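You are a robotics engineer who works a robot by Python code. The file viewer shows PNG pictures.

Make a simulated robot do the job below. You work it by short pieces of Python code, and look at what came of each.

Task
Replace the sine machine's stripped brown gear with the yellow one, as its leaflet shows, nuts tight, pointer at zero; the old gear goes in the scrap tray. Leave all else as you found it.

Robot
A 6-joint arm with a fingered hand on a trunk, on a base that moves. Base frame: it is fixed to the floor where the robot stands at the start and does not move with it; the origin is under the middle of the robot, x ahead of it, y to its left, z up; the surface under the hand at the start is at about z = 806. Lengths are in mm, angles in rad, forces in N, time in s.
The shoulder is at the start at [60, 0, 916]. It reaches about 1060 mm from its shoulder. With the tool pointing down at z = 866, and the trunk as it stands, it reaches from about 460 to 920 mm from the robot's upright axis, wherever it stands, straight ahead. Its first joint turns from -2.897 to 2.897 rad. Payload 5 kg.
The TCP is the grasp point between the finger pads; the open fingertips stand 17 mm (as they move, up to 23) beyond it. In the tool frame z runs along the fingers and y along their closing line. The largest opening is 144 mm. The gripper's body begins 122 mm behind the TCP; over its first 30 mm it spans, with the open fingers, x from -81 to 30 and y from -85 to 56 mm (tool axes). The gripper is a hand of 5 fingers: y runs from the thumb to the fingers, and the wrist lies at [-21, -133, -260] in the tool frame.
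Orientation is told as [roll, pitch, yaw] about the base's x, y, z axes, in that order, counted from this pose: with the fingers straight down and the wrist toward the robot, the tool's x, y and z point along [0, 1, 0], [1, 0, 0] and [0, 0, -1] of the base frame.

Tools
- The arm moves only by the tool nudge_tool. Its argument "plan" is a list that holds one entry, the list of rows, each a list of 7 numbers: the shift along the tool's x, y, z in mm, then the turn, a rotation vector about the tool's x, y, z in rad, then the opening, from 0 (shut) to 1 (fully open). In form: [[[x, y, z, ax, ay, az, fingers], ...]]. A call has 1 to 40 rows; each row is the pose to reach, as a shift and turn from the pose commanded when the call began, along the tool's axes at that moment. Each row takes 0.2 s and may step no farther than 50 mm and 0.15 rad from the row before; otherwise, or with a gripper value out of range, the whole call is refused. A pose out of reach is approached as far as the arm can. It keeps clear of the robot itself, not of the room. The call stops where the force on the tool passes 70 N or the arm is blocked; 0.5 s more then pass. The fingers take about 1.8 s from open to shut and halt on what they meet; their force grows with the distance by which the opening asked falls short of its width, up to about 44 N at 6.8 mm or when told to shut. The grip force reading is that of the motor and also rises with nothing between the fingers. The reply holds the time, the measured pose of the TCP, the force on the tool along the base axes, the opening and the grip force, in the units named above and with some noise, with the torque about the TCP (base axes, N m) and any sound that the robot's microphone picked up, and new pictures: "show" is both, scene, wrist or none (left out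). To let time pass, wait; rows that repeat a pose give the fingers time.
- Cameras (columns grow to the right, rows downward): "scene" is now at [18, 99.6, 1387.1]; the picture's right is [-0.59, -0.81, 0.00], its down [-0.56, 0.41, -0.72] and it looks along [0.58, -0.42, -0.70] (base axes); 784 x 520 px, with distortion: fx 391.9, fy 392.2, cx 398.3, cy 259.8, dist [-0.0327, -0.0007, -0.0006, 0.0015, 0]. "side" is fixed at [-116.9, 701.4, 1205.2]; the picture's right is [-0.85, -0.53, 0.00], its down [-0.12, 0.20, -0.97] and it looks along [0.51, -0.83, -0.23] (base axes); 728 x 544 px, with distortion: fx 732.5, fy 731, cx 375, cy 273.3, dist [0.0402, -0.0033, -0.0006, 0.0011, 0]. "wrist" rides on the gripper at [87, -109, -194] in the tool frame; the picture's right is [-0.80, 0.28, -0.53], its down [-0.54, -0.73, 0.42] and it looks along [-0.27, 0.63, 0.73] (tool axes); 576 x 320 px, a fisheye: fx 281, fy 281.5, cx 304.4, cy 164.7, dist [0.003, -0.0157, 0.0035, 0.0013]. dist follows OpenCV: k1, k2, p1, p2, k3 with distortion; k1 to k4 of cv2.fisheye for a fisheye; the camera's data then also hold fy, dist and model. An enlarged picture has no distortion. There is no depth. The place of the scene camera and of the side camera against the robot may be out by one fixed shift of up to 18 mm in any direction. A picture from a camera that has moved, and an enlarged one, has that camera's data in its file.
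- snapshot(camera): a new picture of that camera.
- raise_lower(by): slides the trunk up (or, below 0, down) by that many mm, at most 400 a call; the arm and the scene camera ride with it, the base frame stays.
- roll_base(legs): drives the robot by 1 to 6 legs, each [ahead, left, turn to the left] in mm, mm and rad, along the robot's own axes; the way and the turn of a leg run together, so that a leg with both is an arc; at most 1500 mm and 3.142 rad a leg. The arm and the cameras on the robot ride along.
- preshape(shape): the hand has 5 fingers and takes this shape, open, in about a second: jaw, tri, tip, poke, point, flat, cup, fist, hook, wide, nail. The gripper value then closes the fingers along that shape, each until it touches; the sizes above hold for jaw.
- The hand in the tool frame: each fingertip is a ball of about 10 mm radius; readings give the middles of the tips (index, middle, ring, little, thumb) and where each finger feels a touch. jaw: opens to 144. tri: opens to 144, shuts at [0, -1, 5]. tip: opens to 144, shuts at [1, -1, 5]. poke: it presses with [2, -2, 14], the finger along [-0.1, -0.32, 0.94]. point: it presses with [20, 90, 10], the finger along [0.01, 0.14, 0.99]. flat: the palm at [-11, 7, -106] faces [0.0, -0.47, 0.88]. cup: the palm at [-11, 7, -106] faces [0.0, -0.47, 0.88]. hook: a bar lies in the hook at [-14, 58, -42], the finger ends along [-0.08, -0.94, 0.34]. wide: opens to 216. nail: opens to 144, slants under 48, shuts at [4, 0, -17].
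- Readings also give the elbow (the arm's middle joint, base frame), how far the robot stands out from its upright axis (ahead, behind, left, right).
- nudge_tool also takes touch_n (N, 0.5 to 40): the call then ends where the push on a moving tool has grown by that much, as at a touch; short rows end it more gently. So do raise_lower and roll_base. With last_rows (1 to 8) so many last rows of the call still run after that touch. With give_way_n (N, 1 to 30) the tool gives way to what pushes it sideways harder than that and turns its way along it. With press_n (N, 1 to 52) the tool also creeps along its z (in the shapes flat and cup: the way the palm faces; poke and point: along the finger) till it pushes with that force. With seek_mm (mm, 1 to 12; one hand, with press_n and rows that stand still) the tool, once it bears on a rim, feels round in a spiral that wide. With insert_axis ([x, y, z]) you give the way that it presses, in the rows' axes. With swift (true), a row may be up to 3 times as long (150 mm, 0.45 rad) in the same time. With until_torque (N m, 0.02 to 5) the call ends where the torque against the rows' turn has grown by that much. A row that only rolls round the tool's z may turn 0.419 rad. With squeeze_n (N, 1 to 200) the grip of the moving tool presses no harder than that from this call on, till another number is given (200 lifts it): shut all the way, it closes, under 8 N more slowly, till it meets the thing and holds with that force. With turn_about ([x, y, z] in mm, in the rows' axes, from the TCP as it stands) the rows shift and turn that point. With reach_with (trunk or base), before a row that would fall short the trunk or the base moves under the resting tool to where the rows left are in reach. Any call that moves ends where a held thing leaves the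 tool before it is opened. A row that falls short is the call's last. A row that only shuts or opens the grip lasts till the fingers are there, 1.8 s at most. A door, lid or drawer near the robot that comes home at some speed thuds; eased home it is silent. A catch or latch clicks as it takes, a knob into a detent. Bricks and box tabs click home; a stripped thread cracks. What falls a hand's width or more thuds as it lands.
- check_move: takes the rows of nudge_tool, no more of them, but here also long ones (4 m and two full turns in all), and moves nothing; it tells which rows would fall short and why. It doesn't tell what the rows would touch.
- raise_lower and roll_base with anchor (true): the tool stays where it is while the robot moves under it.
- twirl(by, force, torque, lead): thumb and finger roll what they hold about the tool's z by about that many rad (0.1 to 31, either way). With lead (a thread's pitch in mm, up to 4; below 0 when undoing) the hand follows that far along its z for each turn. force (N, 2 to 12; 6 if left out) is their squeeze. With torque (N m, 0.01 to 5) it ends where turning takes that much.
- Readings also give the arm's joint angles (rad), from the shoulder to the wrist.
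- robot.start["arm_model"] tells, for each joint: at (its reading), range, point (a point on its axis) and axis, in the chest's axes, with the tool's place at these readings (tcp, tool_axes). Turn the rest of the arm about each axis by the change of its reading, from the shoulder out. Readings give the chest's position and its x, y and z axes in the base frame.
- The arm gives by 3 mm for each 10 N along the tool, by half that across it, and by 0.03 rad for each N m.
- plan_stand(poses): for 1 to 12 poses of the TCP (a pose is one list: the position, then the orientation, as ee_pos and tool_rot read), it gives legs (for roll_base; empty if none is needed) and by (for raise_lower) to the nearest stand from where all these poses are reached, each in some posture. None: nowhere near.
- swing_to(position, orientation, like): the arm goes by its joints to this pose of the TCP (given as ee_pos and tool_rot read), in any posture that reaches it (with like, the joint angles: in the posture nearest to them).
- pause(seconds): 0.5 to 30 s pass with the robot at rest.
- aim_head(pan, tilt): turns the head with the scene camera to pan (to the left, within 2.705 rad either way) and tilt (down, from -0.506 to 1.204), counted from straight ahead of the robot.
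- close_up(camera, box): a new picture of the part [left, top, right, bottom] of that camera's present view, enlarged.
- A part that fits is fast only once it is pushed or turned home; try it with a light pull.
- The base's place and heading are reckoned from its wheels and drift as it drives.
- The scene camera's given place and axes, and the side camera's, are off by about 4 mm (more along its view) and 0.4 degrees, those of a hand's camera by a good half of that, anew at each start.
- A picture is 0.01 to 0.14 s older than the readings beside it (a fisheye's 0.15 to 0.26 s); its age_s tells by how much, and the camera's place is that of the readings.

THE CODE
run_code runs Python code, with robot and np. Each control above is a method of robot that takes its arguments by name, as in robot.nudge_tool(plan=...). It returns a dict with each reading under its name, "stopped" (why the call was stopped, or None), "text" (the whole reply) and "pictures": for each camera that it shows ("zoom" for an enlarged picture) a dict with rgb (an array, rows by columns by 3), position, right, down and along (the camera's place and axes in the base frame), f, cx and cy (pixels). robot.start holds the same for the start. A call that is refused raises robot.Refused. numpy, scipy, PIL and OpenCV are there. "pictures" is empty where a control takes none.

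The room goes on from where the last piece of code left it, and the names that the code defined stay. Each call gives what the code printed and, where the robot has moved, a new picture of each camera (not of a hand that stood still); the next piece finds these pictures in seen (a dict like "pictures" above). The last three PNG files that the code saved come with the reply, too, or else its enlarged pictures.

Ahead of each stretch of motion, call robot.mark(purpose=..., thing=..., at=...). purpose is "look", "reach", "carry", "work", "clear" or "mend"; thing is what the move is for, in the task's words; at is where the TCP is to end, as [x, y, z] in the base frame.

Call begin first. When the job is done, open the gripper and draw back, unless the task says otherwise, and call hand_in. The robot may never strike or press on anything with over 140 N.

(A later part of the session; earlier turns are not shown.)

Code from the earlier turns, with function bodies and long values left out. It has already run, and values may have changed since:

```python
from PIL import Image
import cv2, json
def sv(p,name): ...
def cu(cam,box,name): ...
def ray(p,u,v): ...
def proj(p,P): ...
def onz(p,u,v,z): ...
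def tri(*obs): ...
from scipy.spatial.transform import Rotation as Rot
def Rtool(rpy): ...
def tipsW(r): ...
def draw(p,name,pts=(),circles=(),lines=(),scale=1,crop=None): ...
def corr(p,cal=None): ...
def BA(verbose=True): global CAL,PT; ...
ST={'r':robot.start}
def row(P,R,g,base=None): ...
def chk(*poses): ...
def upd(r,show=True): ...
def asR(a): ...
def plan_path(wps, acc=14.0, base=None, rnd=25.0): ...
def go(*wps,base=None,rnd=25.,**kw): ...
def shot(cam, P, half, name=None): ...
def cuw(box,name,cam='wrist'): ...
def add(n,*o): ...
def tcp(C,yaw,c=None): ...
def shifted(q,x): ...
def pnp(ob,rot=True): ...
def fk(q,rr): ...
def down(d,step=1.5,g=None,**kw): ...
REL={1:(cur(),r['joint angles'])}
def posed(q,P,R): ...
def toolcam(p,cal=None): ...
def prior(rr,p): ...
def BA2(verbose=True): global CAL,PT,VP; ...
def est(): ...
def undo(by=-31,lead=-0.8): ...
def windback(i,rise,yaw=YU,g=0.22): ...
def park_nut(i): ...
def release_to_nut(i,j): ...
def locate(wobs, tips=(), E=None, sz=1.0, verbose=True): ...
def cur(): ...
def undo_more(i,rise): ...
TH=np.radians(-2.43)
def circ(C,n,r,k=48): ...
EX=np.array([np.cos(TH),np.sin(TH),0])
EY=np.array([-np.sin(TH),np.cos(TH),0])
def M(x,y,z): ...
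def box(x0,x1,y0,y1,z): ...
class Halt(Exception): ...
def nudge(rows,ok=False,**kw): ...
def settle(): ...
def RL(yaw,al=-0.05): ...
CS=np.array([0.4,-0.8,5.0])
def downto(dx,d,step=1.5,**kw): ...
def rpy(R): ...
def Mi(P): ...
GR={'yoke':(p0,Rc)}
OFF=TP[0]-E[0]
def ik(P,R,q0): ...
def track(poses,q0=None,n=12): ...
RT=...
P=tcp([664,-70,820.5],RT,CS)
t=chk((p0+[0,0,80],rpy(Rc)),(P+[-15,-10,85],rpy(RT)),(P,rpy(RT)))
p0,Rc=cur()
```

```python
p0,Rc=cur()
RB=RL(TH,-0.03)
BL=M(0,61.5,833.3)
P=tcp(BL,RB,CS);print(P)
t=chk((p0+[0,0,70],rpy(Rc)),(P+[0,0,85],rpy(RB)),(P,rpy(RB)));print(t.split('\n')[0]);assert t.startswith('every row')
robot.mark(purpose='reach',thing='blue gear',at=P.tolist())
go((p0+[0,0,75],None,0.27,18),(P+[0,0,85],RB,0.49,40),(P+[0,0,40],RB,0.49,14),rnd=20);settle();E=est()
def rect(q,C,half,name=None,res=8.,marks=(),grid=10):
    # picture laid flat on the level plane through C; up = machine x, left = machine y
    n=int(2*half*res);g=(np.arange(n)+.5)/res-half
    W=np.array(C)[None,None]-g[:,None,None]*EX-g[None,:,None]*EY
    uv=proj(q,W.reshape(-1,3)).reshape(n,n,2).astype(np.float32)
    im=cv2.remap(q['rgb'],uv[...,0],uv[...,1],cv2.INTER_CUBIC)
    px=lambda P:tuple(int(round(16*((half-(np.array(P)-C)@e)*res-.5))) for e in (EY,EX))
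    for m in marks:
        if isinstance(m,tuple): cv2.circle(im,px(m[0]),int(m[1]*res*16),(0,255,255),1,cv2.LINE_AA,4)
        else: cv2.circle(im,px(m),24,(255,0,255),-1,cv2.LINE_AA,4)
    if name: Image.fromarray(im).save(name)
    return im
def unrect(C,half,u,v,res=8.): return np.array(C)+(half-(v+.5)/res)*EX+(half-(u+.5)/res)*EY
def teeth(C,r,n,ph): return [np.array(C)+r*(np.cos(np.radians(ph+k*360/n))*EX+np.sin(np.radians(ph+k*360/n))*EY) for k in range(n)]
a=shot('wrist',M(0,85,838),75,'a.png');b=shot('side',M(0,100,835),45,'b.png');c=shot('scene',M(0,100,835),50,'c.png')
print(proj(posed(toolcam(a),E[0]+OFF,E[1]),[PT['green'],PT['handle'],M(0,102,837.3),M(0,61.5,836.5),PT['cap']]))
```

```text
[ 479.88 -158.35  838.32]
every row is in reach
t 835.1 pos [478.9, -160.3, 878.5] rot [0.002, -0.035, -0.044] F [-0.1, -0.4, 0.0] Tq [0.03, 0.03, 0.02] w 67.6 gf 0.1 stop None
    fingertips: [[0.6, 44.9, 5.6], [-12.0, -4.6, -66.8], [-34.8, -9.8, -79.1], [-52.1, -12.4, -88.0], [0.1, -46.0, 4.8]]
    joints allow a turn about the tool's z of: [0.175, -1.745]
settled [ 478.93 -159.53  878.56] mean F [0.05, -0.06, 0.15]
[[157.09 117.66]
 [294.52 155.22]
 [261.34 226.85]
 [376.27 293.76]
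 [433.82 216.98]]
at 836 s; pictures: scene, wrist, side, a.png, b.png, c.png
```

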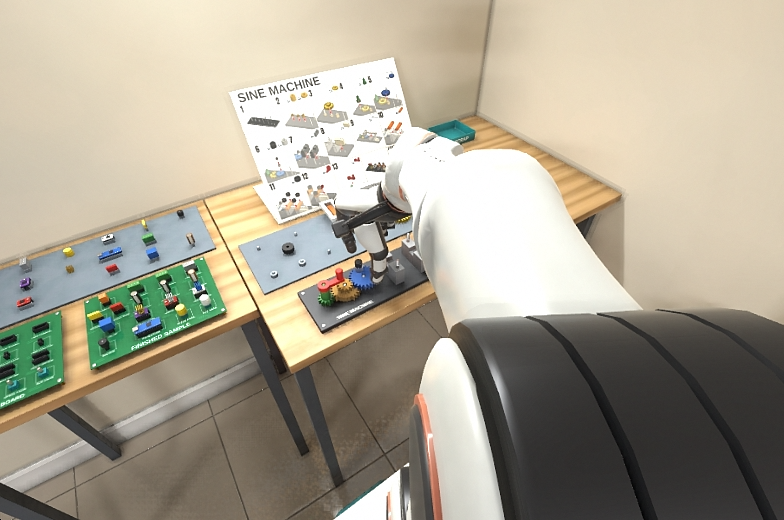

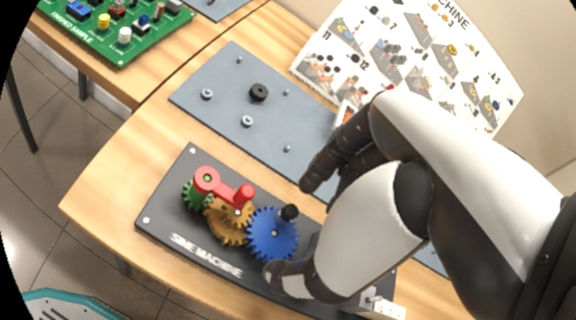

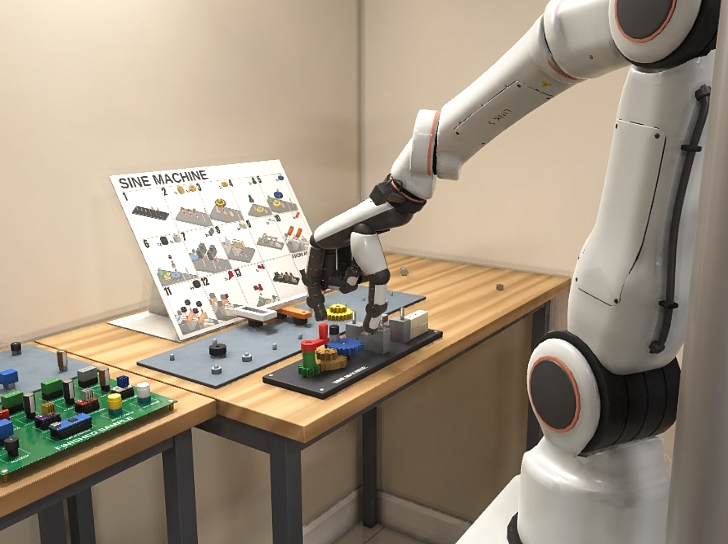

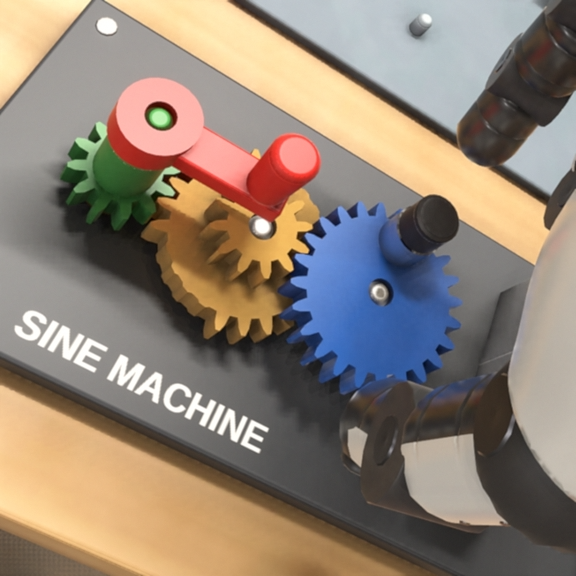

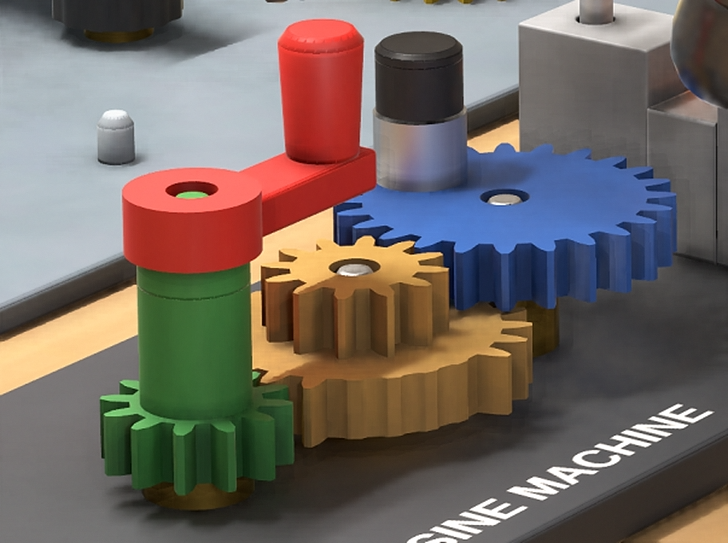

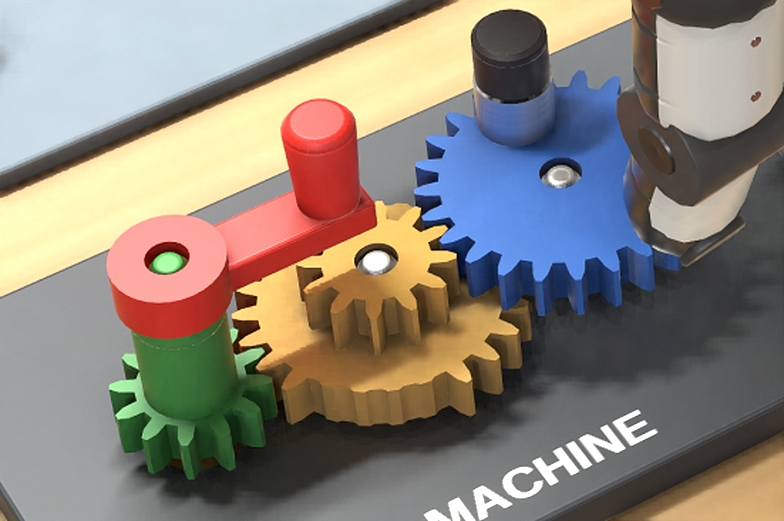

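```python
TP=locate([('green',a,160,117),('handle',a,297,157),('rivBL',a,107,26),('m3',a,425,19)],[],E);print(TP[0]);OFF=TP[0]-E[0]
qa=posed(toolcam(a),*TP);qb=corr(b);qc=corr(c)
def t3(*o):
    X,e=tri(*o);return Mi(X),e
print('blue hole',t3((qa,381,292),(qb,505,197),(qc,561,172)),'pin',t3((qa,380,293),(qb,505,199),(qc,560,175)))
print('brown hole',t3((qb,354,267),(qc,376,260)),'pin',t3((qa,263,227),(qb,353,269),(qc,376,261)))
print('hub hole',t3((qa,161,116),(qb,191,189),(qc,168,259)),'handle',t3((qa,297,157),(qb,320,31),(qc,318,118)),'cap',t3((qa,438,217),(qb,419,43),(qc,510,31)))
for nm,uv,xy in (('hub bot',(192,274),(-7,152)),('green gear bot',(185,492),(-9,155))):
    pass
for z in (812.4,816.4,826.4,828,838,848,852,856,864): print(z,proj(qb,M(0,142.5,z)),proj(qb,M(-6,152,z)))
rect(qa,M(0,80,838),52,'a.png',marks=[(M(0,61.5,838),29.25),(M(0,102,838),15.75),M(0,61.5,838),M(0,102,838)])
rect(qc,M(0,120,826.4),45,'b.png',marks=[(M(0,142.5,826.4),15.75),(M(0,102,826.4),29.25)])
rect(qa,M(0,120,826.4),45,'c.png',marks=[(M(0,142.5,826.4),15.75),(M(0,102,826.4),29.25)])
```

```text
shift [-0.04  0.66 -0.02] [-0.31  0.6  -0.12] res [-0.19  0.51  0.21 -1.05 -0.3   0.25  0.28  0.56]
[ 478.91 -158.97  878.03]
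blue hole (array([  0.34,  61.42, 837.5 ]), array([0.09, 0.16, 0.12])) pin (array([  0.04,  61.71, 837.24]), array([0.23, 0.08, 0.27]))
brown hole (array([ -0.13, 102.86, 837.12]), array([0.01, 0.01])) pin (array([  0.37, 102.37, 836.42]), array([0.34, 0.14, 0.34]))
hub hole (array([  0.25, 143.27, 861.62]), array([0.16, 0.16, 0.28])) handle (array([  0.27, 110.25, 879.36]), array([0.34, 0.11, 0.32])) cap (array([ 18.24,  61.35, 861.35]), array([0.21, 0.05, 0.22]))
812.4 [201.14 482.21] [192.15 508.45]
816.4 [200.71 458.62] [191.71 484.63]
826.4 [199.64 399.44] [190.6  424.88]
828 [199.46 389.95] [190.43 415.29]
838 [198.38 330.46] [189.31 355.22]
848 [197.29 270.7 ] [188.19 294.88]
852 [196.86 246.72] [187.74 270.67]
856 [196.42 222.69] [187.29 246.41]
864 [195.54 174.52] [186.39 197.75]
at 836 s; pictures: a.png, b.png, c.png
```

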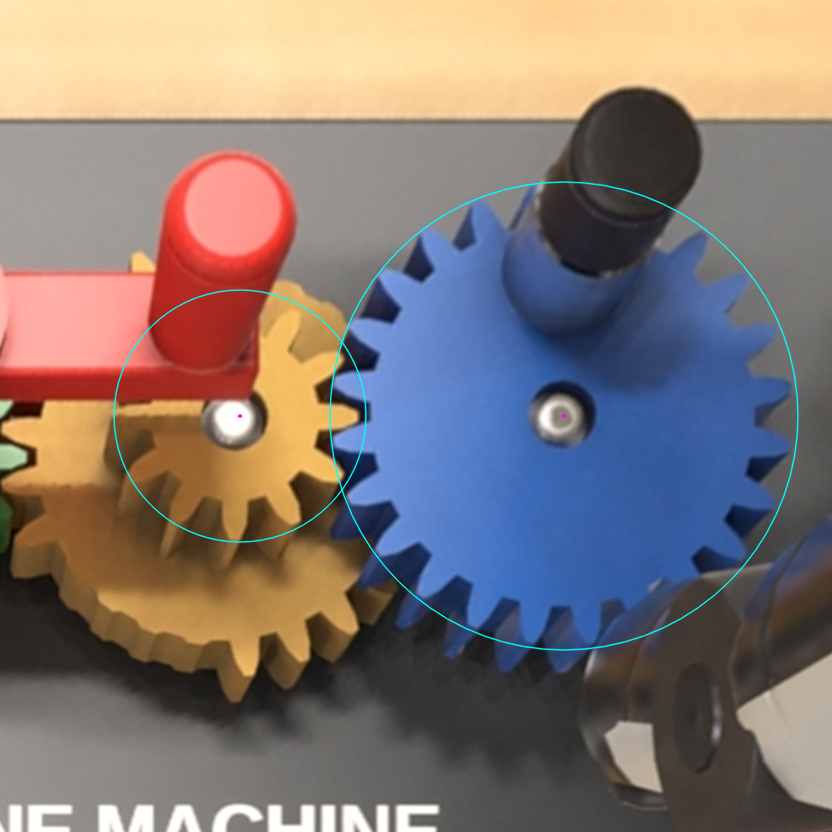

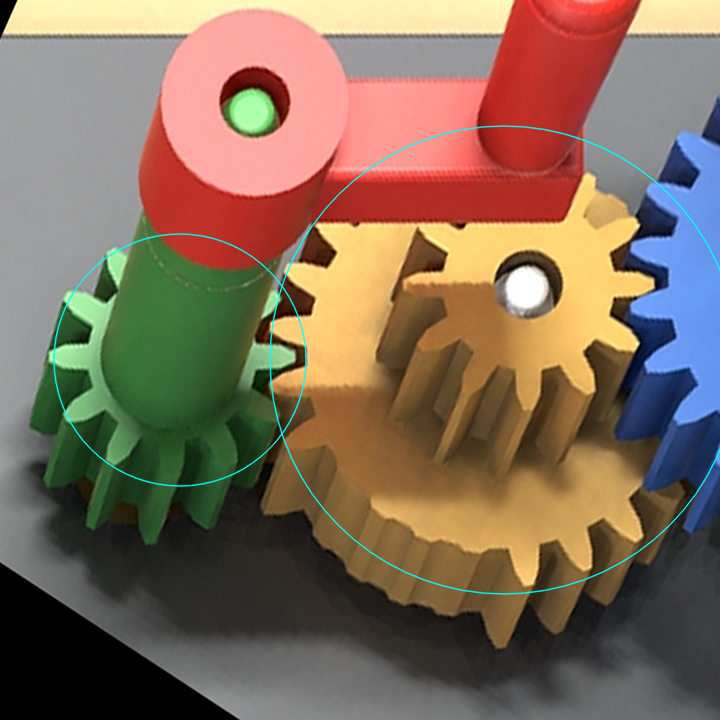

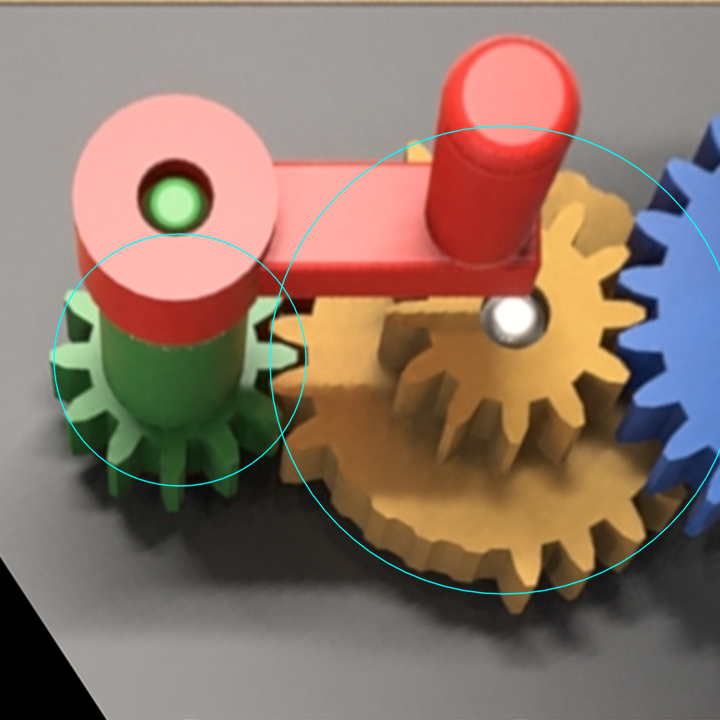

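```python
AXB=M(0.2,61.6,0);AXY=M(0.1,102.5,0);AXG=M(0.2,143.3,0)
PT['hub']=AXG+[0,0,861.6];PT['pinB']=AXB+[0,0,837.0];PT['pinY']=AXY+[0,0,836.6]
qn=posed(toolcam(shot('wrist',[655,-80,820],50,'c.png')),*TP)
P=tcp(AXB+[0,0,833.0],RB,CS);print(P)
r=go((P+[0,0,22],RB,0.48,10),(P,RB,0.48,7),base=TP,rnd=3);settle();E=est()
a=shot('wrist',M(0,80,838),62,'a.png');b=shot('side',M(0,61,840),45,'b.png')
print(proj(posed(toolcam(a),E[0]+OFF,E[1]),[PT['green'],PT['handle'],PT['pinY'],PT['pinB']]))
```

```text
[ 480.09 -158.26  838.02]
t 837.1 pos [479.8, -159.2, 835.8] rot [-0.003, -0.029, -0.044] F [-0.2, -0.1, -0.9] Tq [0.0, 0.02, 0.02] w 67.6 gf 0.0 stop None
    fingertips: [[0.6, 44.9, 5.6], [-12.0, -4.6, -66.8], [-34.8, -9.8, -79.1], [-52.1, -12.4, -88.0], [0.1, -46.0, 4.8]]
    joints allow a turn about the tool's z of: [0.0, -1.745]
settled [ 479.91 -158.44  836.84] mean F [0.08, -0.32, 0.3]
[[ 98.55  72.73]
 [276.69 120.48]
 [218.26 219.37]
 [361.98 304.96]]
at 838 s; pictures: scene, wrist, side, c.png, a.png, b.png
```

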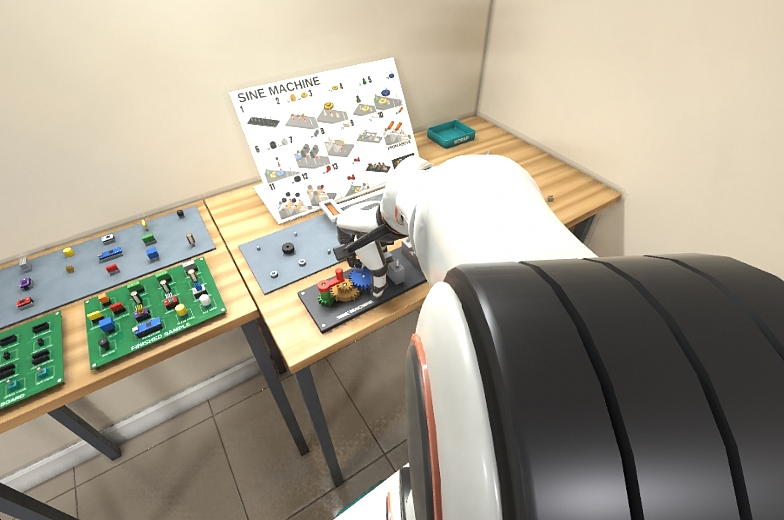

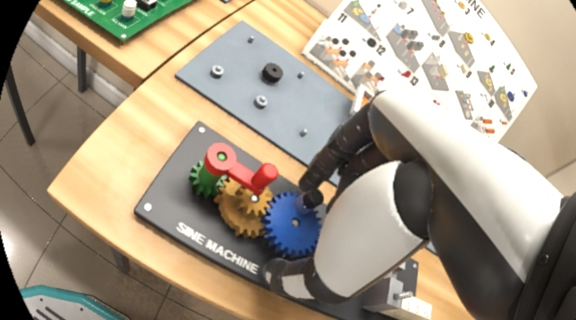

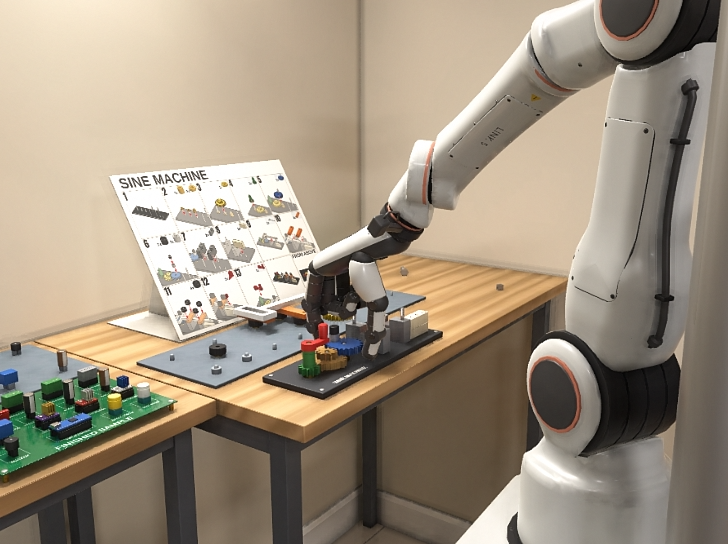

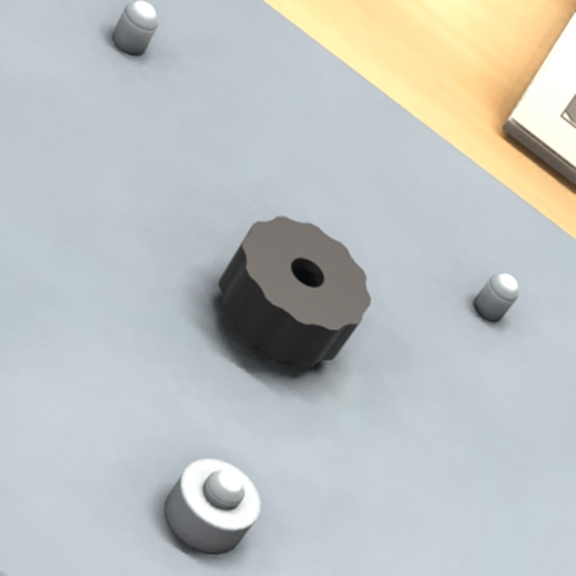

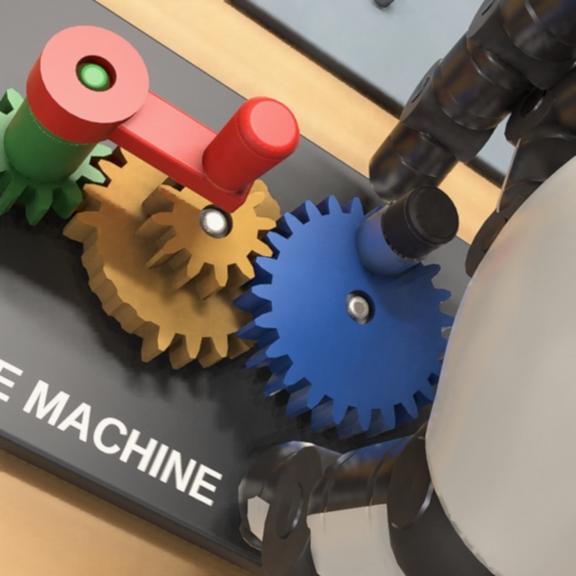

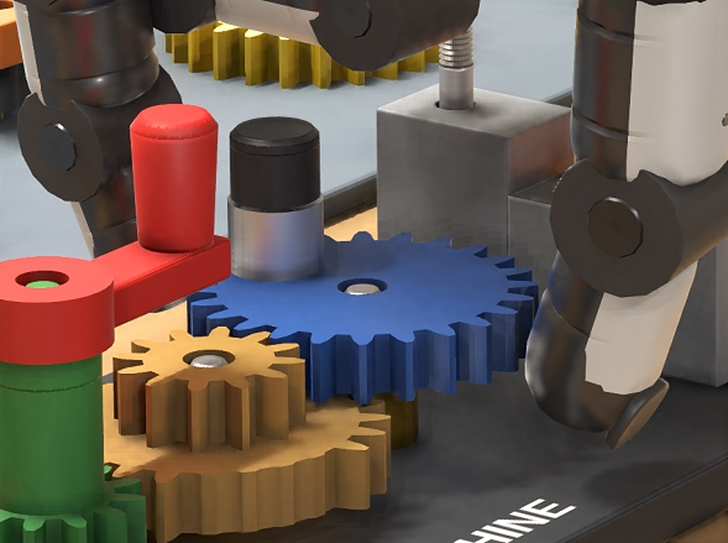

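```python
PT['Cn']=onz(qn,308,271,821.8);print('nut C',PT['Cn'],proj(qn,[PT['c2'],PT['m1'],PT['m2']]))
TP=locate([('green',a,95,74),('handle',a,273,121),('pinY',a,215,221),('pinB',a,358,305)],[],E);OFF=TP[0]-E[0];GR['blue']=TP
def grip(g,**kw):
    r=nudge([[0,0,0,0,0,0,float(g)]],**kw);return r
r=grip(0,squeeze_n=20)
robot.mark(purpose='carry',thing='blue gear',at=[610,-24,825])
r=go((cur()[0]+[0,0,18],None,0,3.5));settle();E=est()
a=shot('wrist',M(0,75,850),62,'a.png');b=shot('side',M(0,70,845),45,'b.png')
```

```text
nut C [662.22 -78.71 821.8 ] [[227.51 485.91]
 [141.44  15.48]
 [506.09 287.52]]
shift [0.26 0.14 0.48] [-0.05 -0.11 -0.14] res [-0.17 -0.24 -0.14  0.26 -0.06 -0.56  0.53  0.46]
t 839.1 pos [480.0, -159.0, 836.2] rot [-0.005, -0.031, -0.044] F [0.0, 0.8, 0.4] Tq [0.01, 0.01, 0.01] w 49.7 gf 19.7 stop None
    mean force: [0.08, 0.63, 0.3]
    fingertips: [[0.4, 32.8, 5.7], [-11.4, -4.8, -75.6], [-34.8, -10.1, -86.7], [-50.9, -9.3, -95.7], [0.0, -37.4, 3.8]]
    touch: [[0.2, 27.8, 5.5], -, -, -, [-0.1, -30.2, 3.3]]
    joints allow a turn about the tool's z of: [0.0, -1.745]
t 840.8 pos [481.2, -158.6, 852.9] rot [-0.005, -0.031, -0.044] F [0.1, 0.1, 0.1] Tq [0.0, 0.0, -0.01] w 49.5 gf 20.0 stop None
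    fingertips: [[0.4, 32.8, 5.7], [-12.1, -2.7, -83.4], [-36.5, -6.4, -92.9], [-54.0, -8.3, -100.3], [0.0, -37.4, 3.8]]
    touch: [[0.4, 28.7, 5.2], -, -, -, [-0.9, -30.3, 4.8]]
    joints allow a turn about the tool's z of: [0.0, -1.745]
settled [ 481.53 -158.42  854.99] mean F [0.24, -0.09, -0.42]
at 841 s; pictures: scene, wrist, side, a.png, b.png
```

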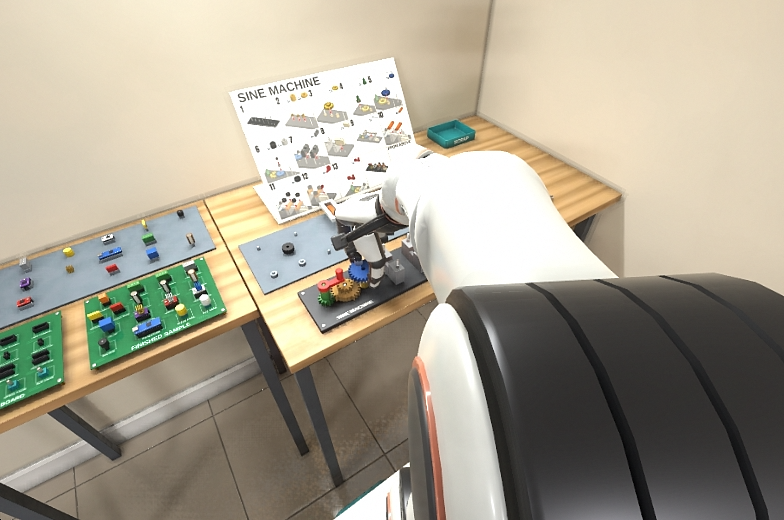

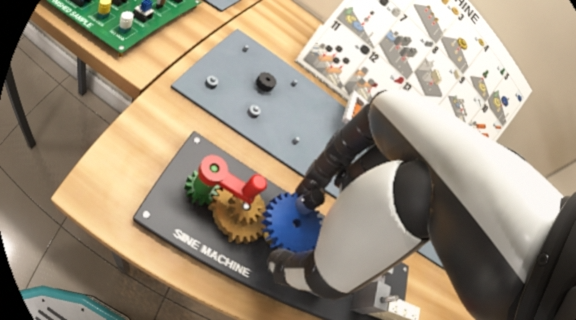

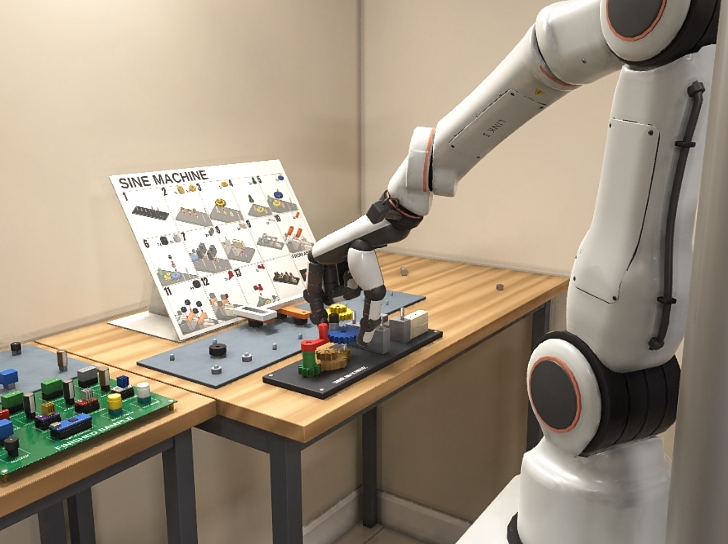

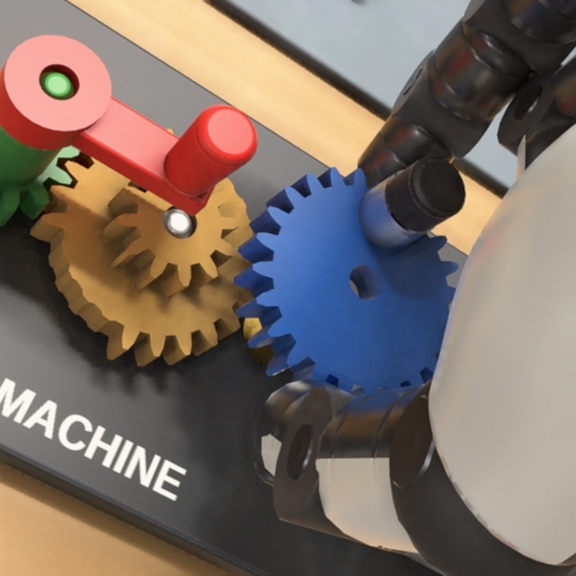

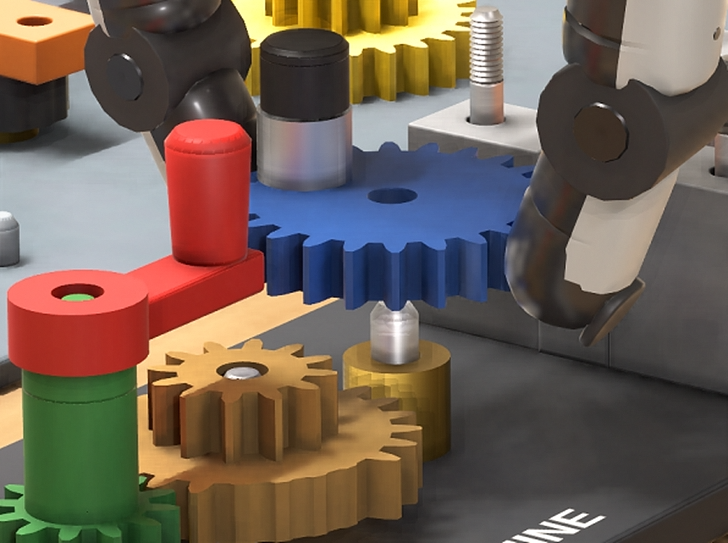

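```python
HB=onz(toolcam(a),364,281,-0.1);print('hole in tool',HB)
p0,Rc=cur()
P=tcp(np.r_[PT['c1'][:2],824.0],RB,HB);print(P)
r=go((p0+[0,0,52],None,0,14),(P+[0,0,80],RB,0,35),(P+[0,0,11],RB,0,16),rnd=15);settle();E=est()
a=shot('wrist',PT['c1']+[20,10,0],75,'a.png');b=shot('side',PT['c1']+[0,0,8],35,'b.png');c=shot('scene',PT['c1']+[0,0,8],45,'c.png')
print(proj(posed(toolcam(a),E[0]+OFF,E[1]),[PT['m1'],PT['matFL'],PT['matBL'],PT['Cn'],PT['c1']]))
```

```text
hole in tool [-0.11 -0.92 -0.1 ]
[611.09 -23.47 823.93]
t 844.7 pos [610.2, -22.1, 834.6] rot [0.001, -0.023, -0.036] F [-0.5, -0.7, -0.1] Tq [0.01, 0.03, 0.02] w 49.5 gf 20.0 stop None
    fingertips: [[0.4, 32.8, 5.7], [-12.1, -2.7, -83.4], [-36.5, -6.4, -92.9], [-54.0, -8.3, -100.3], [-0.9, -37.6, 4.3]]
    touch: [[0.2, 28.6, 5.0], -, -, -, [-1.3, -29.7, 4.6]]
    joints allow a turn about the tool's z of: [0.0, 0.0]
settled [610.68 -22.97 835.01] mean F [-0.49, -0.15, -0.24]
[[385.98 116.02]
 [125.57 414.93]
 [326.51   2.49]
 [492.91 282.06]
 [304.7  349.26]]
at 845 s; pictures: scene, wrist, side, a.png, b.png, c.png
```

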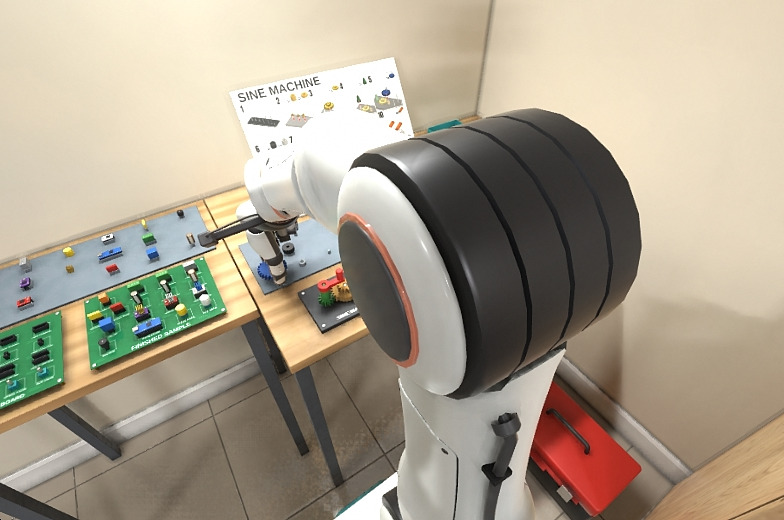

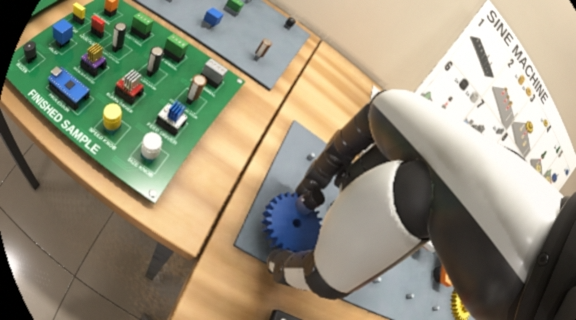

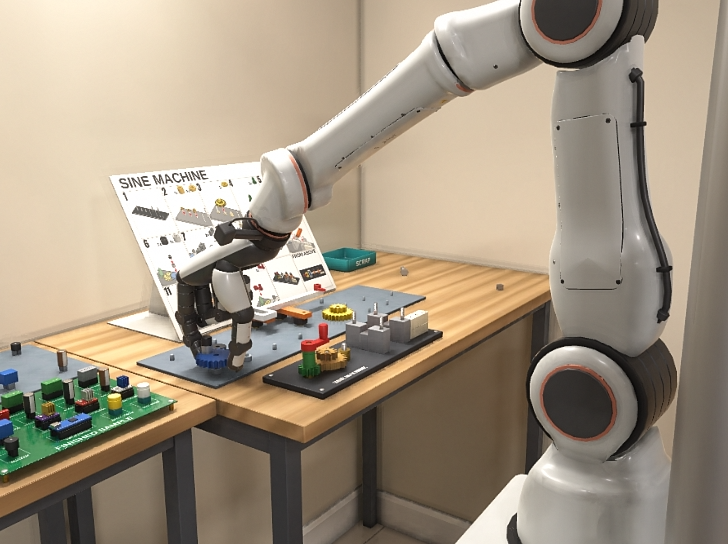

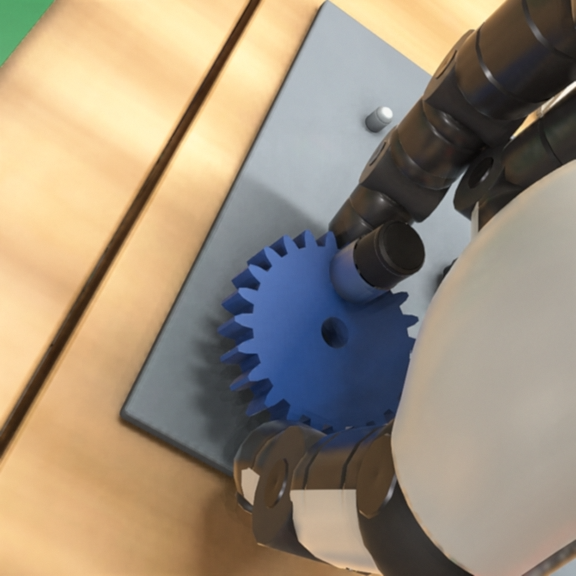

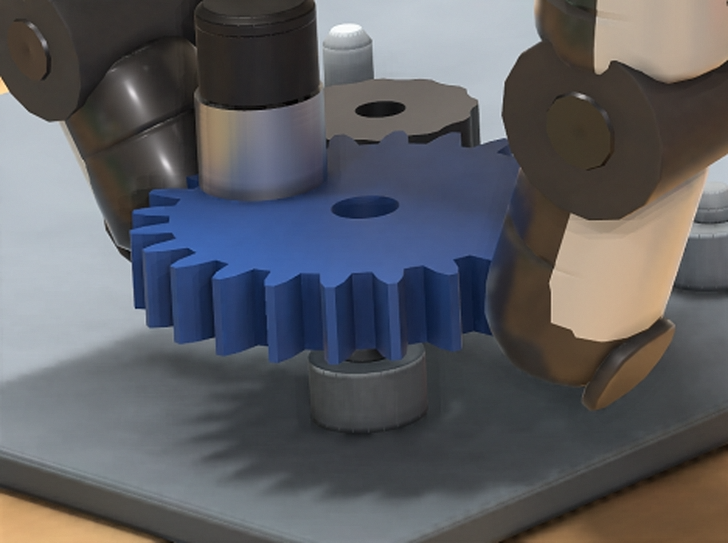

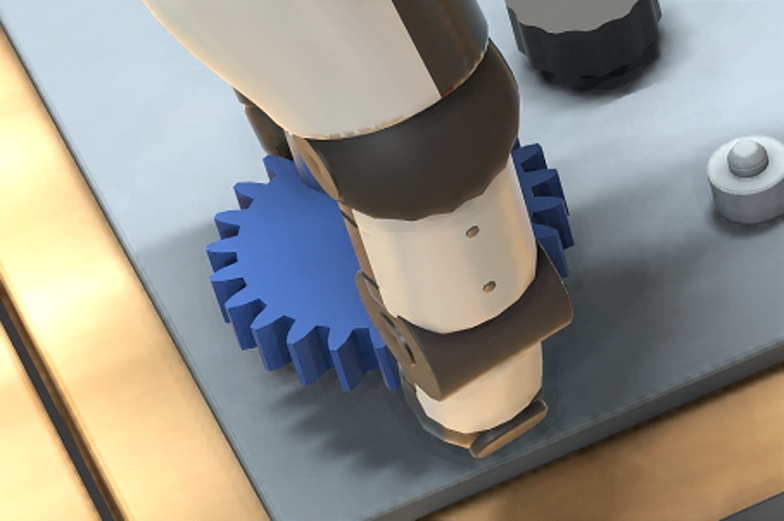

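```python
print(ST['r']['joint angles'])
TP=locate([('m1',a,386,112),('matFL',a,121,414),('matBL',a,326,0)],[],E)
H=TP[0]+TP[1]@onz(toolcam(a),335,331,-0.1);print(H,PT['c1'],onz(corr(b),365,207,H[2]))
d=(PT['c1']-H)[:2];print(d)
OFF=TP[0]-E[0]
r=downto(d*0.8,14,touch_n=2);print(cur()[0])
b=shot('side',PT['c1']+[0,0,8],35,'b.png');a=shot('wrist',PT['c1']+[0,0,5],40,'a.png')
```

```text
[0.096, 0.0, 0.0, 2.112, 0.0, 0.417, -0.251]
shift [ 0.81 -1.14 -0.8 ] [0.11 0.65 0.42] res [-0.67  0.96  0.66 -0.33 -0.41 -0.34]
[610.69 -24.39 833.81] [610.16 -23.54 818.41] [610.9  -25.13 833.81]
[-0.52  0.84]
t 847.6 pos [609.7, -22.4, 824.9] rot [0.001, -0.025, -0.036] F [-0.5, -0.3, -0.2] Tq [-0.01, 0.01, -0.03] w 49.5 gf 20.3 stop stopped in row 10: the force on the tool changed by as much as was asked; the commanded pose now lies on the row's line, as far along as the tool got
    fingertips: [[0.4, 32.8, 5.7], [-12.1, -2.7, -83.4], [-36.5, -6.4, -92.9], [-54.0, -8.3, -100.3], [-0.2, -36.4, 4.6]]
    touch: [[-0.5, 27.5, 4.7], -, -, -, [0.5, -29.1, 4.0]]
    joints allow a turn about the tool's z of: [0.0, 0.0]
    stopped in row 10: the force on the tool changed by as much as was asked; the commanded pose now lies on the row's line, as far along as the tool got
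[611.19 -24.52 824.42]
at 848 s; pictures: scene, wrist, side, b.png, a.png
```

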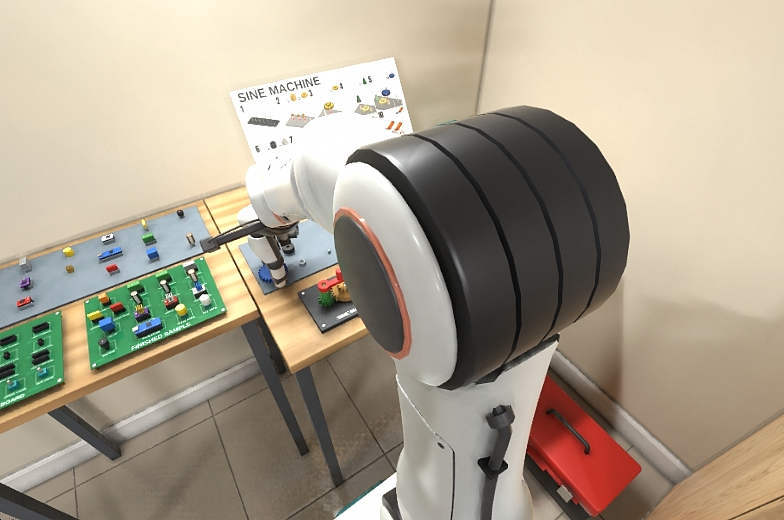

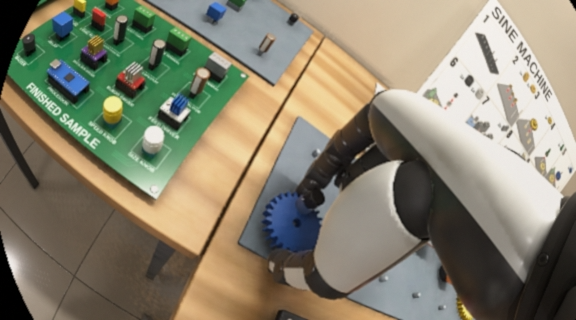

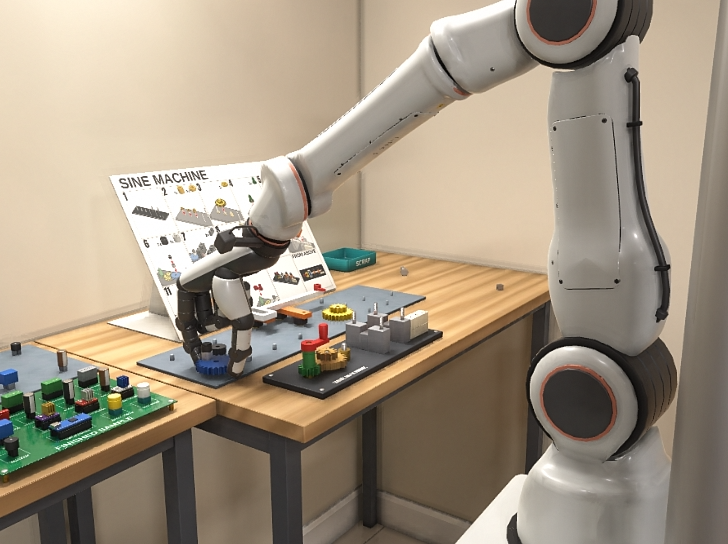

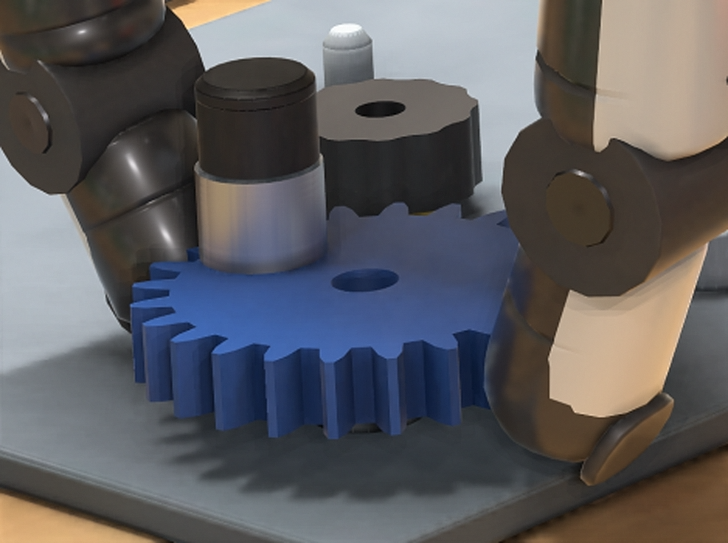

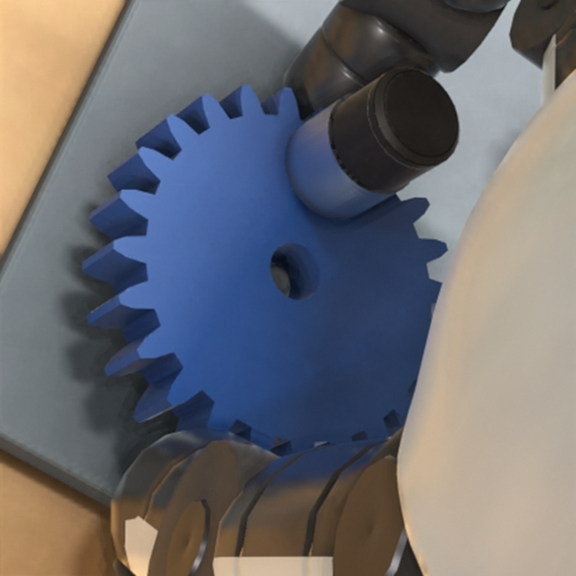

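```python
p0,Rc=cur();REL['blue']=(p0,Rc)
robot.mark(purpose='clear',thing='blue gear',at=(p0+[0,0,40]).tolist())
r=grip(0.48)
def dirm(deg): return np.cos(np.radians(deg))*EX+np.sin(np.radians(deg))*EY
RC=RL(TH,-0.03)
TT=np.array([0.,-36.,4.3])   # thumb tip at an opening of about 50 mm
def pusher(deg,gap,z=869.,s=1): return AXG+33.1*dirm(deg)-s*gap*dirm(deg+90)+[0,0,z]
P=tcp(pusher(270,23),RC,TT);print(P)
Q,w=track([(p0+[0,0,75],Rc),(P+[0,0,35],RC),(P,RC),(tcp(pusher(370,17),RC,TT),RC)]);print(Q.min(0),Q.max(0),w)
robot.mark(purpose='reach',thing='crank',at=P.tolist())
go((p0+[0,0,78],None,0.48,20),(P+[0,0,35],RC,0.35,35),(P,RC,0.35,10),rnd=15);settle();E=est()
a=shot('wrist',M(0,115,860),62,'a.png');b=shot('side',M(0,115,865),45,'b.png');c=shot('scene',[850,-720,820],110,'c.png')
print(proj(posed(toolcam(a),E[0]+OFF,E[1]),[PT['green'],PT['handle'],PT['pinY'],PT['pinB']]))
```

```text
t 849.1 pos [609.8, -22.5, 824.9] rot [0.001, -0.025, -0.036] F [-0.7, -0.3, 0.3] Tq [0.01, 0.02, 0.03] w 68.9 gf 0.0 stop None
    mean force: [-0.33, -0.03, 0.29]
    fingertips: [[-0.1, 45.2, 6.3], [-12.0, -5.4, -69.0], [-35.9, -8.4, -80.6], [-52.2, -10.9, -89.9], [0.7, -47.3, 3.4]]
    joints allow a turn about the tool's z of: [0.0, 0.0]
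[ 494.36 -109.82  874.38]
[ 0.1  -0.35  2.02 -0.08  0.39 -0.83] [ 0.4   0.01  2.31  0.28  0.73 -0.25] 0.05828807754779109
t 852.3 pos [492.1, -107.5, 874.9] rot [0.001, -0.028, -0.045] F [-0.3, -0.4, 0.1] Tq [0.03, 0.01, 0.01] w 46.9 gf 0.1 stop None
    fingertips: [[0.4, 34.9, 5.5], [-11.9, -6.1, -66.8], [-35.4, -9.9, -79.3], [-53.0, -11.1, -88.1], [-0.1, -36.3, 5.1]]
    joints allow a turn about the tool's z of: [0.0, -1.745]
settled [ 492.59 -109.69  873.81] mean F [0.35, 0.09, 0.62]
[[197.54 199.07]
 [356.93 245.52]
 [293.78 306.18]
 [420.96 376.08]]
at 853 s; pictures: scene, wrist, side, a.png, b.png, c.png
```

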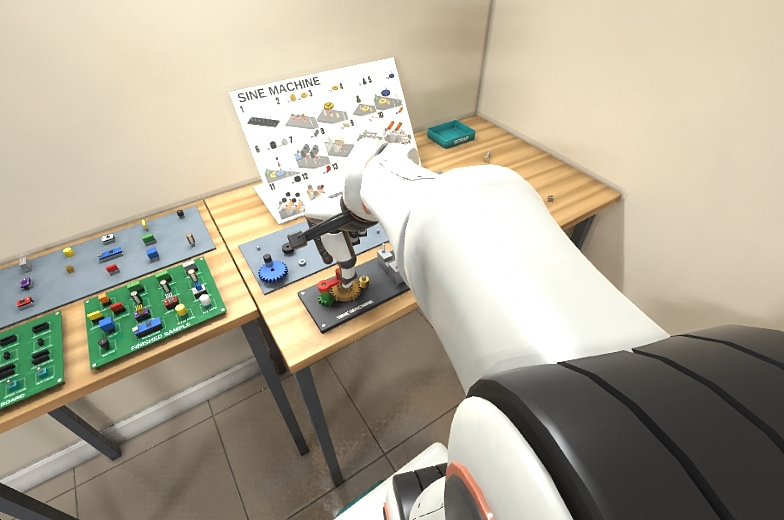

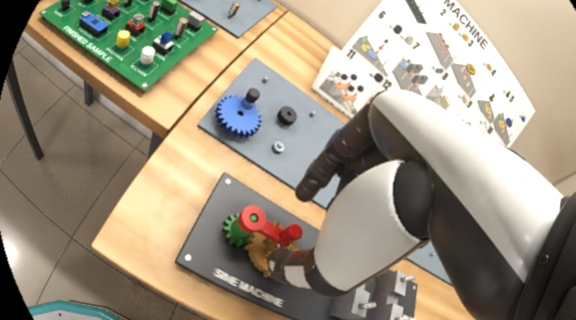

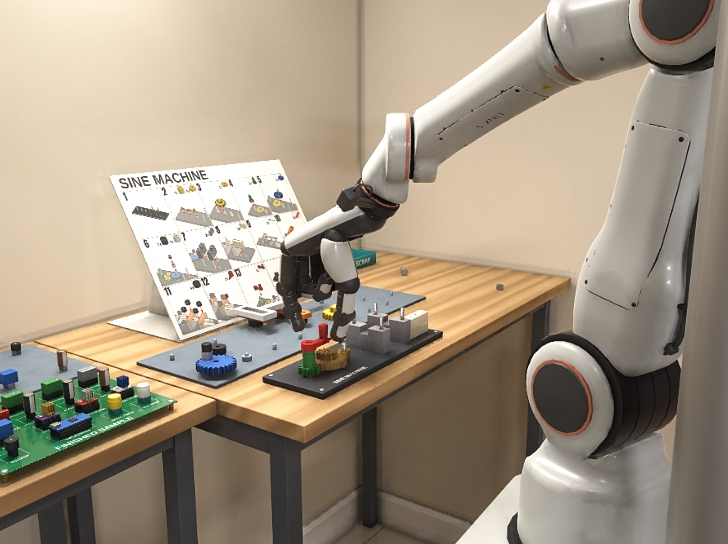

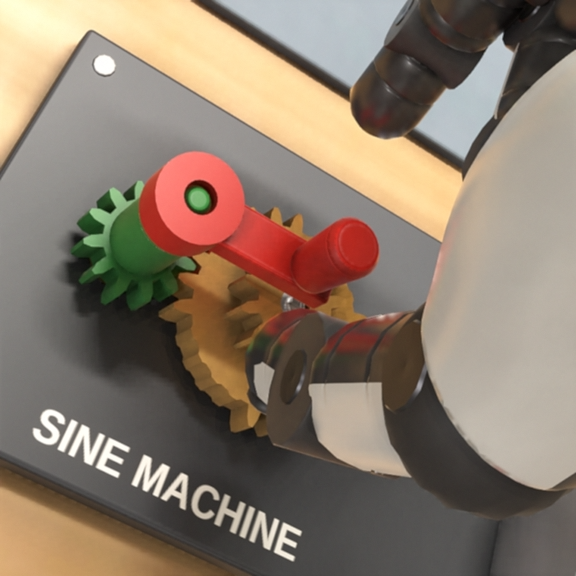

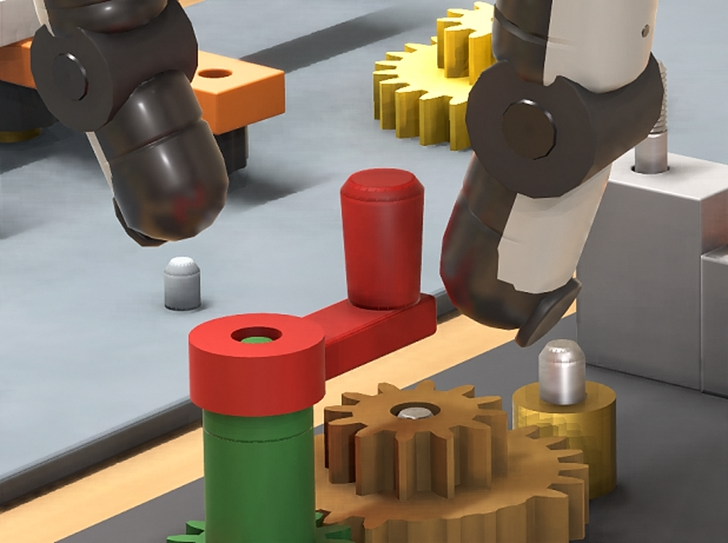

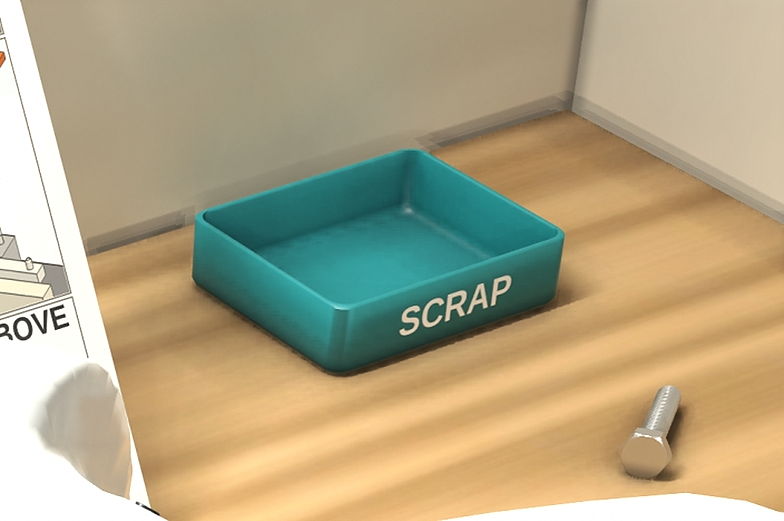

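```python
TRAYPIC=c
TP=locate([('green',a,199,198),('handle',a,359,244),('rivBL',a,104,65)],[],E);OFF=TP[0]-E[0]
TT=np.array([0.,-36.3,4.6])
rows=[row(tcp(pusher(270,19.5),RC,TT),RC,0.35,TP)]+[row(tcp(pusher(d,16.3),RC,TT),RC,0.35,TP) for d in np.linspace(270,370,16)]
robot.mark(purpose='work',thing='crank: turn it aside',at=tcp(pusher(370,16.3),RC,TT).tolist())
r=nudge(rows,touch_n=10)
a=shot('wrist',M(10,130,850),62,'a.png');c=shot('scene',M(0,115,840),50,'c.png')
```

```text
shift [ 0.05 -0.61 -0.15] [ 0.08 -0.4  -0.27] res [ 0.33  0.13 -0.54  0.22  0.28 -0.4 ]
t 856.6 pos [554.0, -87.7, 875.3] rot [0.005, -0.034, -0.047] F [0.4, -0.1, 0.1] Tq [-0.02, 0.01, 0.01] w 47.1 gf 0.0 stop None
    fingertips: [[0.4, 34.9, 5.5], [-11.9, -6.1, -66.8], [-35.4, -9.9, -79.3], [-53.0, -11.1, -88.1], [-0.1, -36.3, 5.1]]
    joints allow a turn about the tool's z of: [0.0, -1.92]
at 857 s; pictures: scene, wrist, side, a.png, c.png
```

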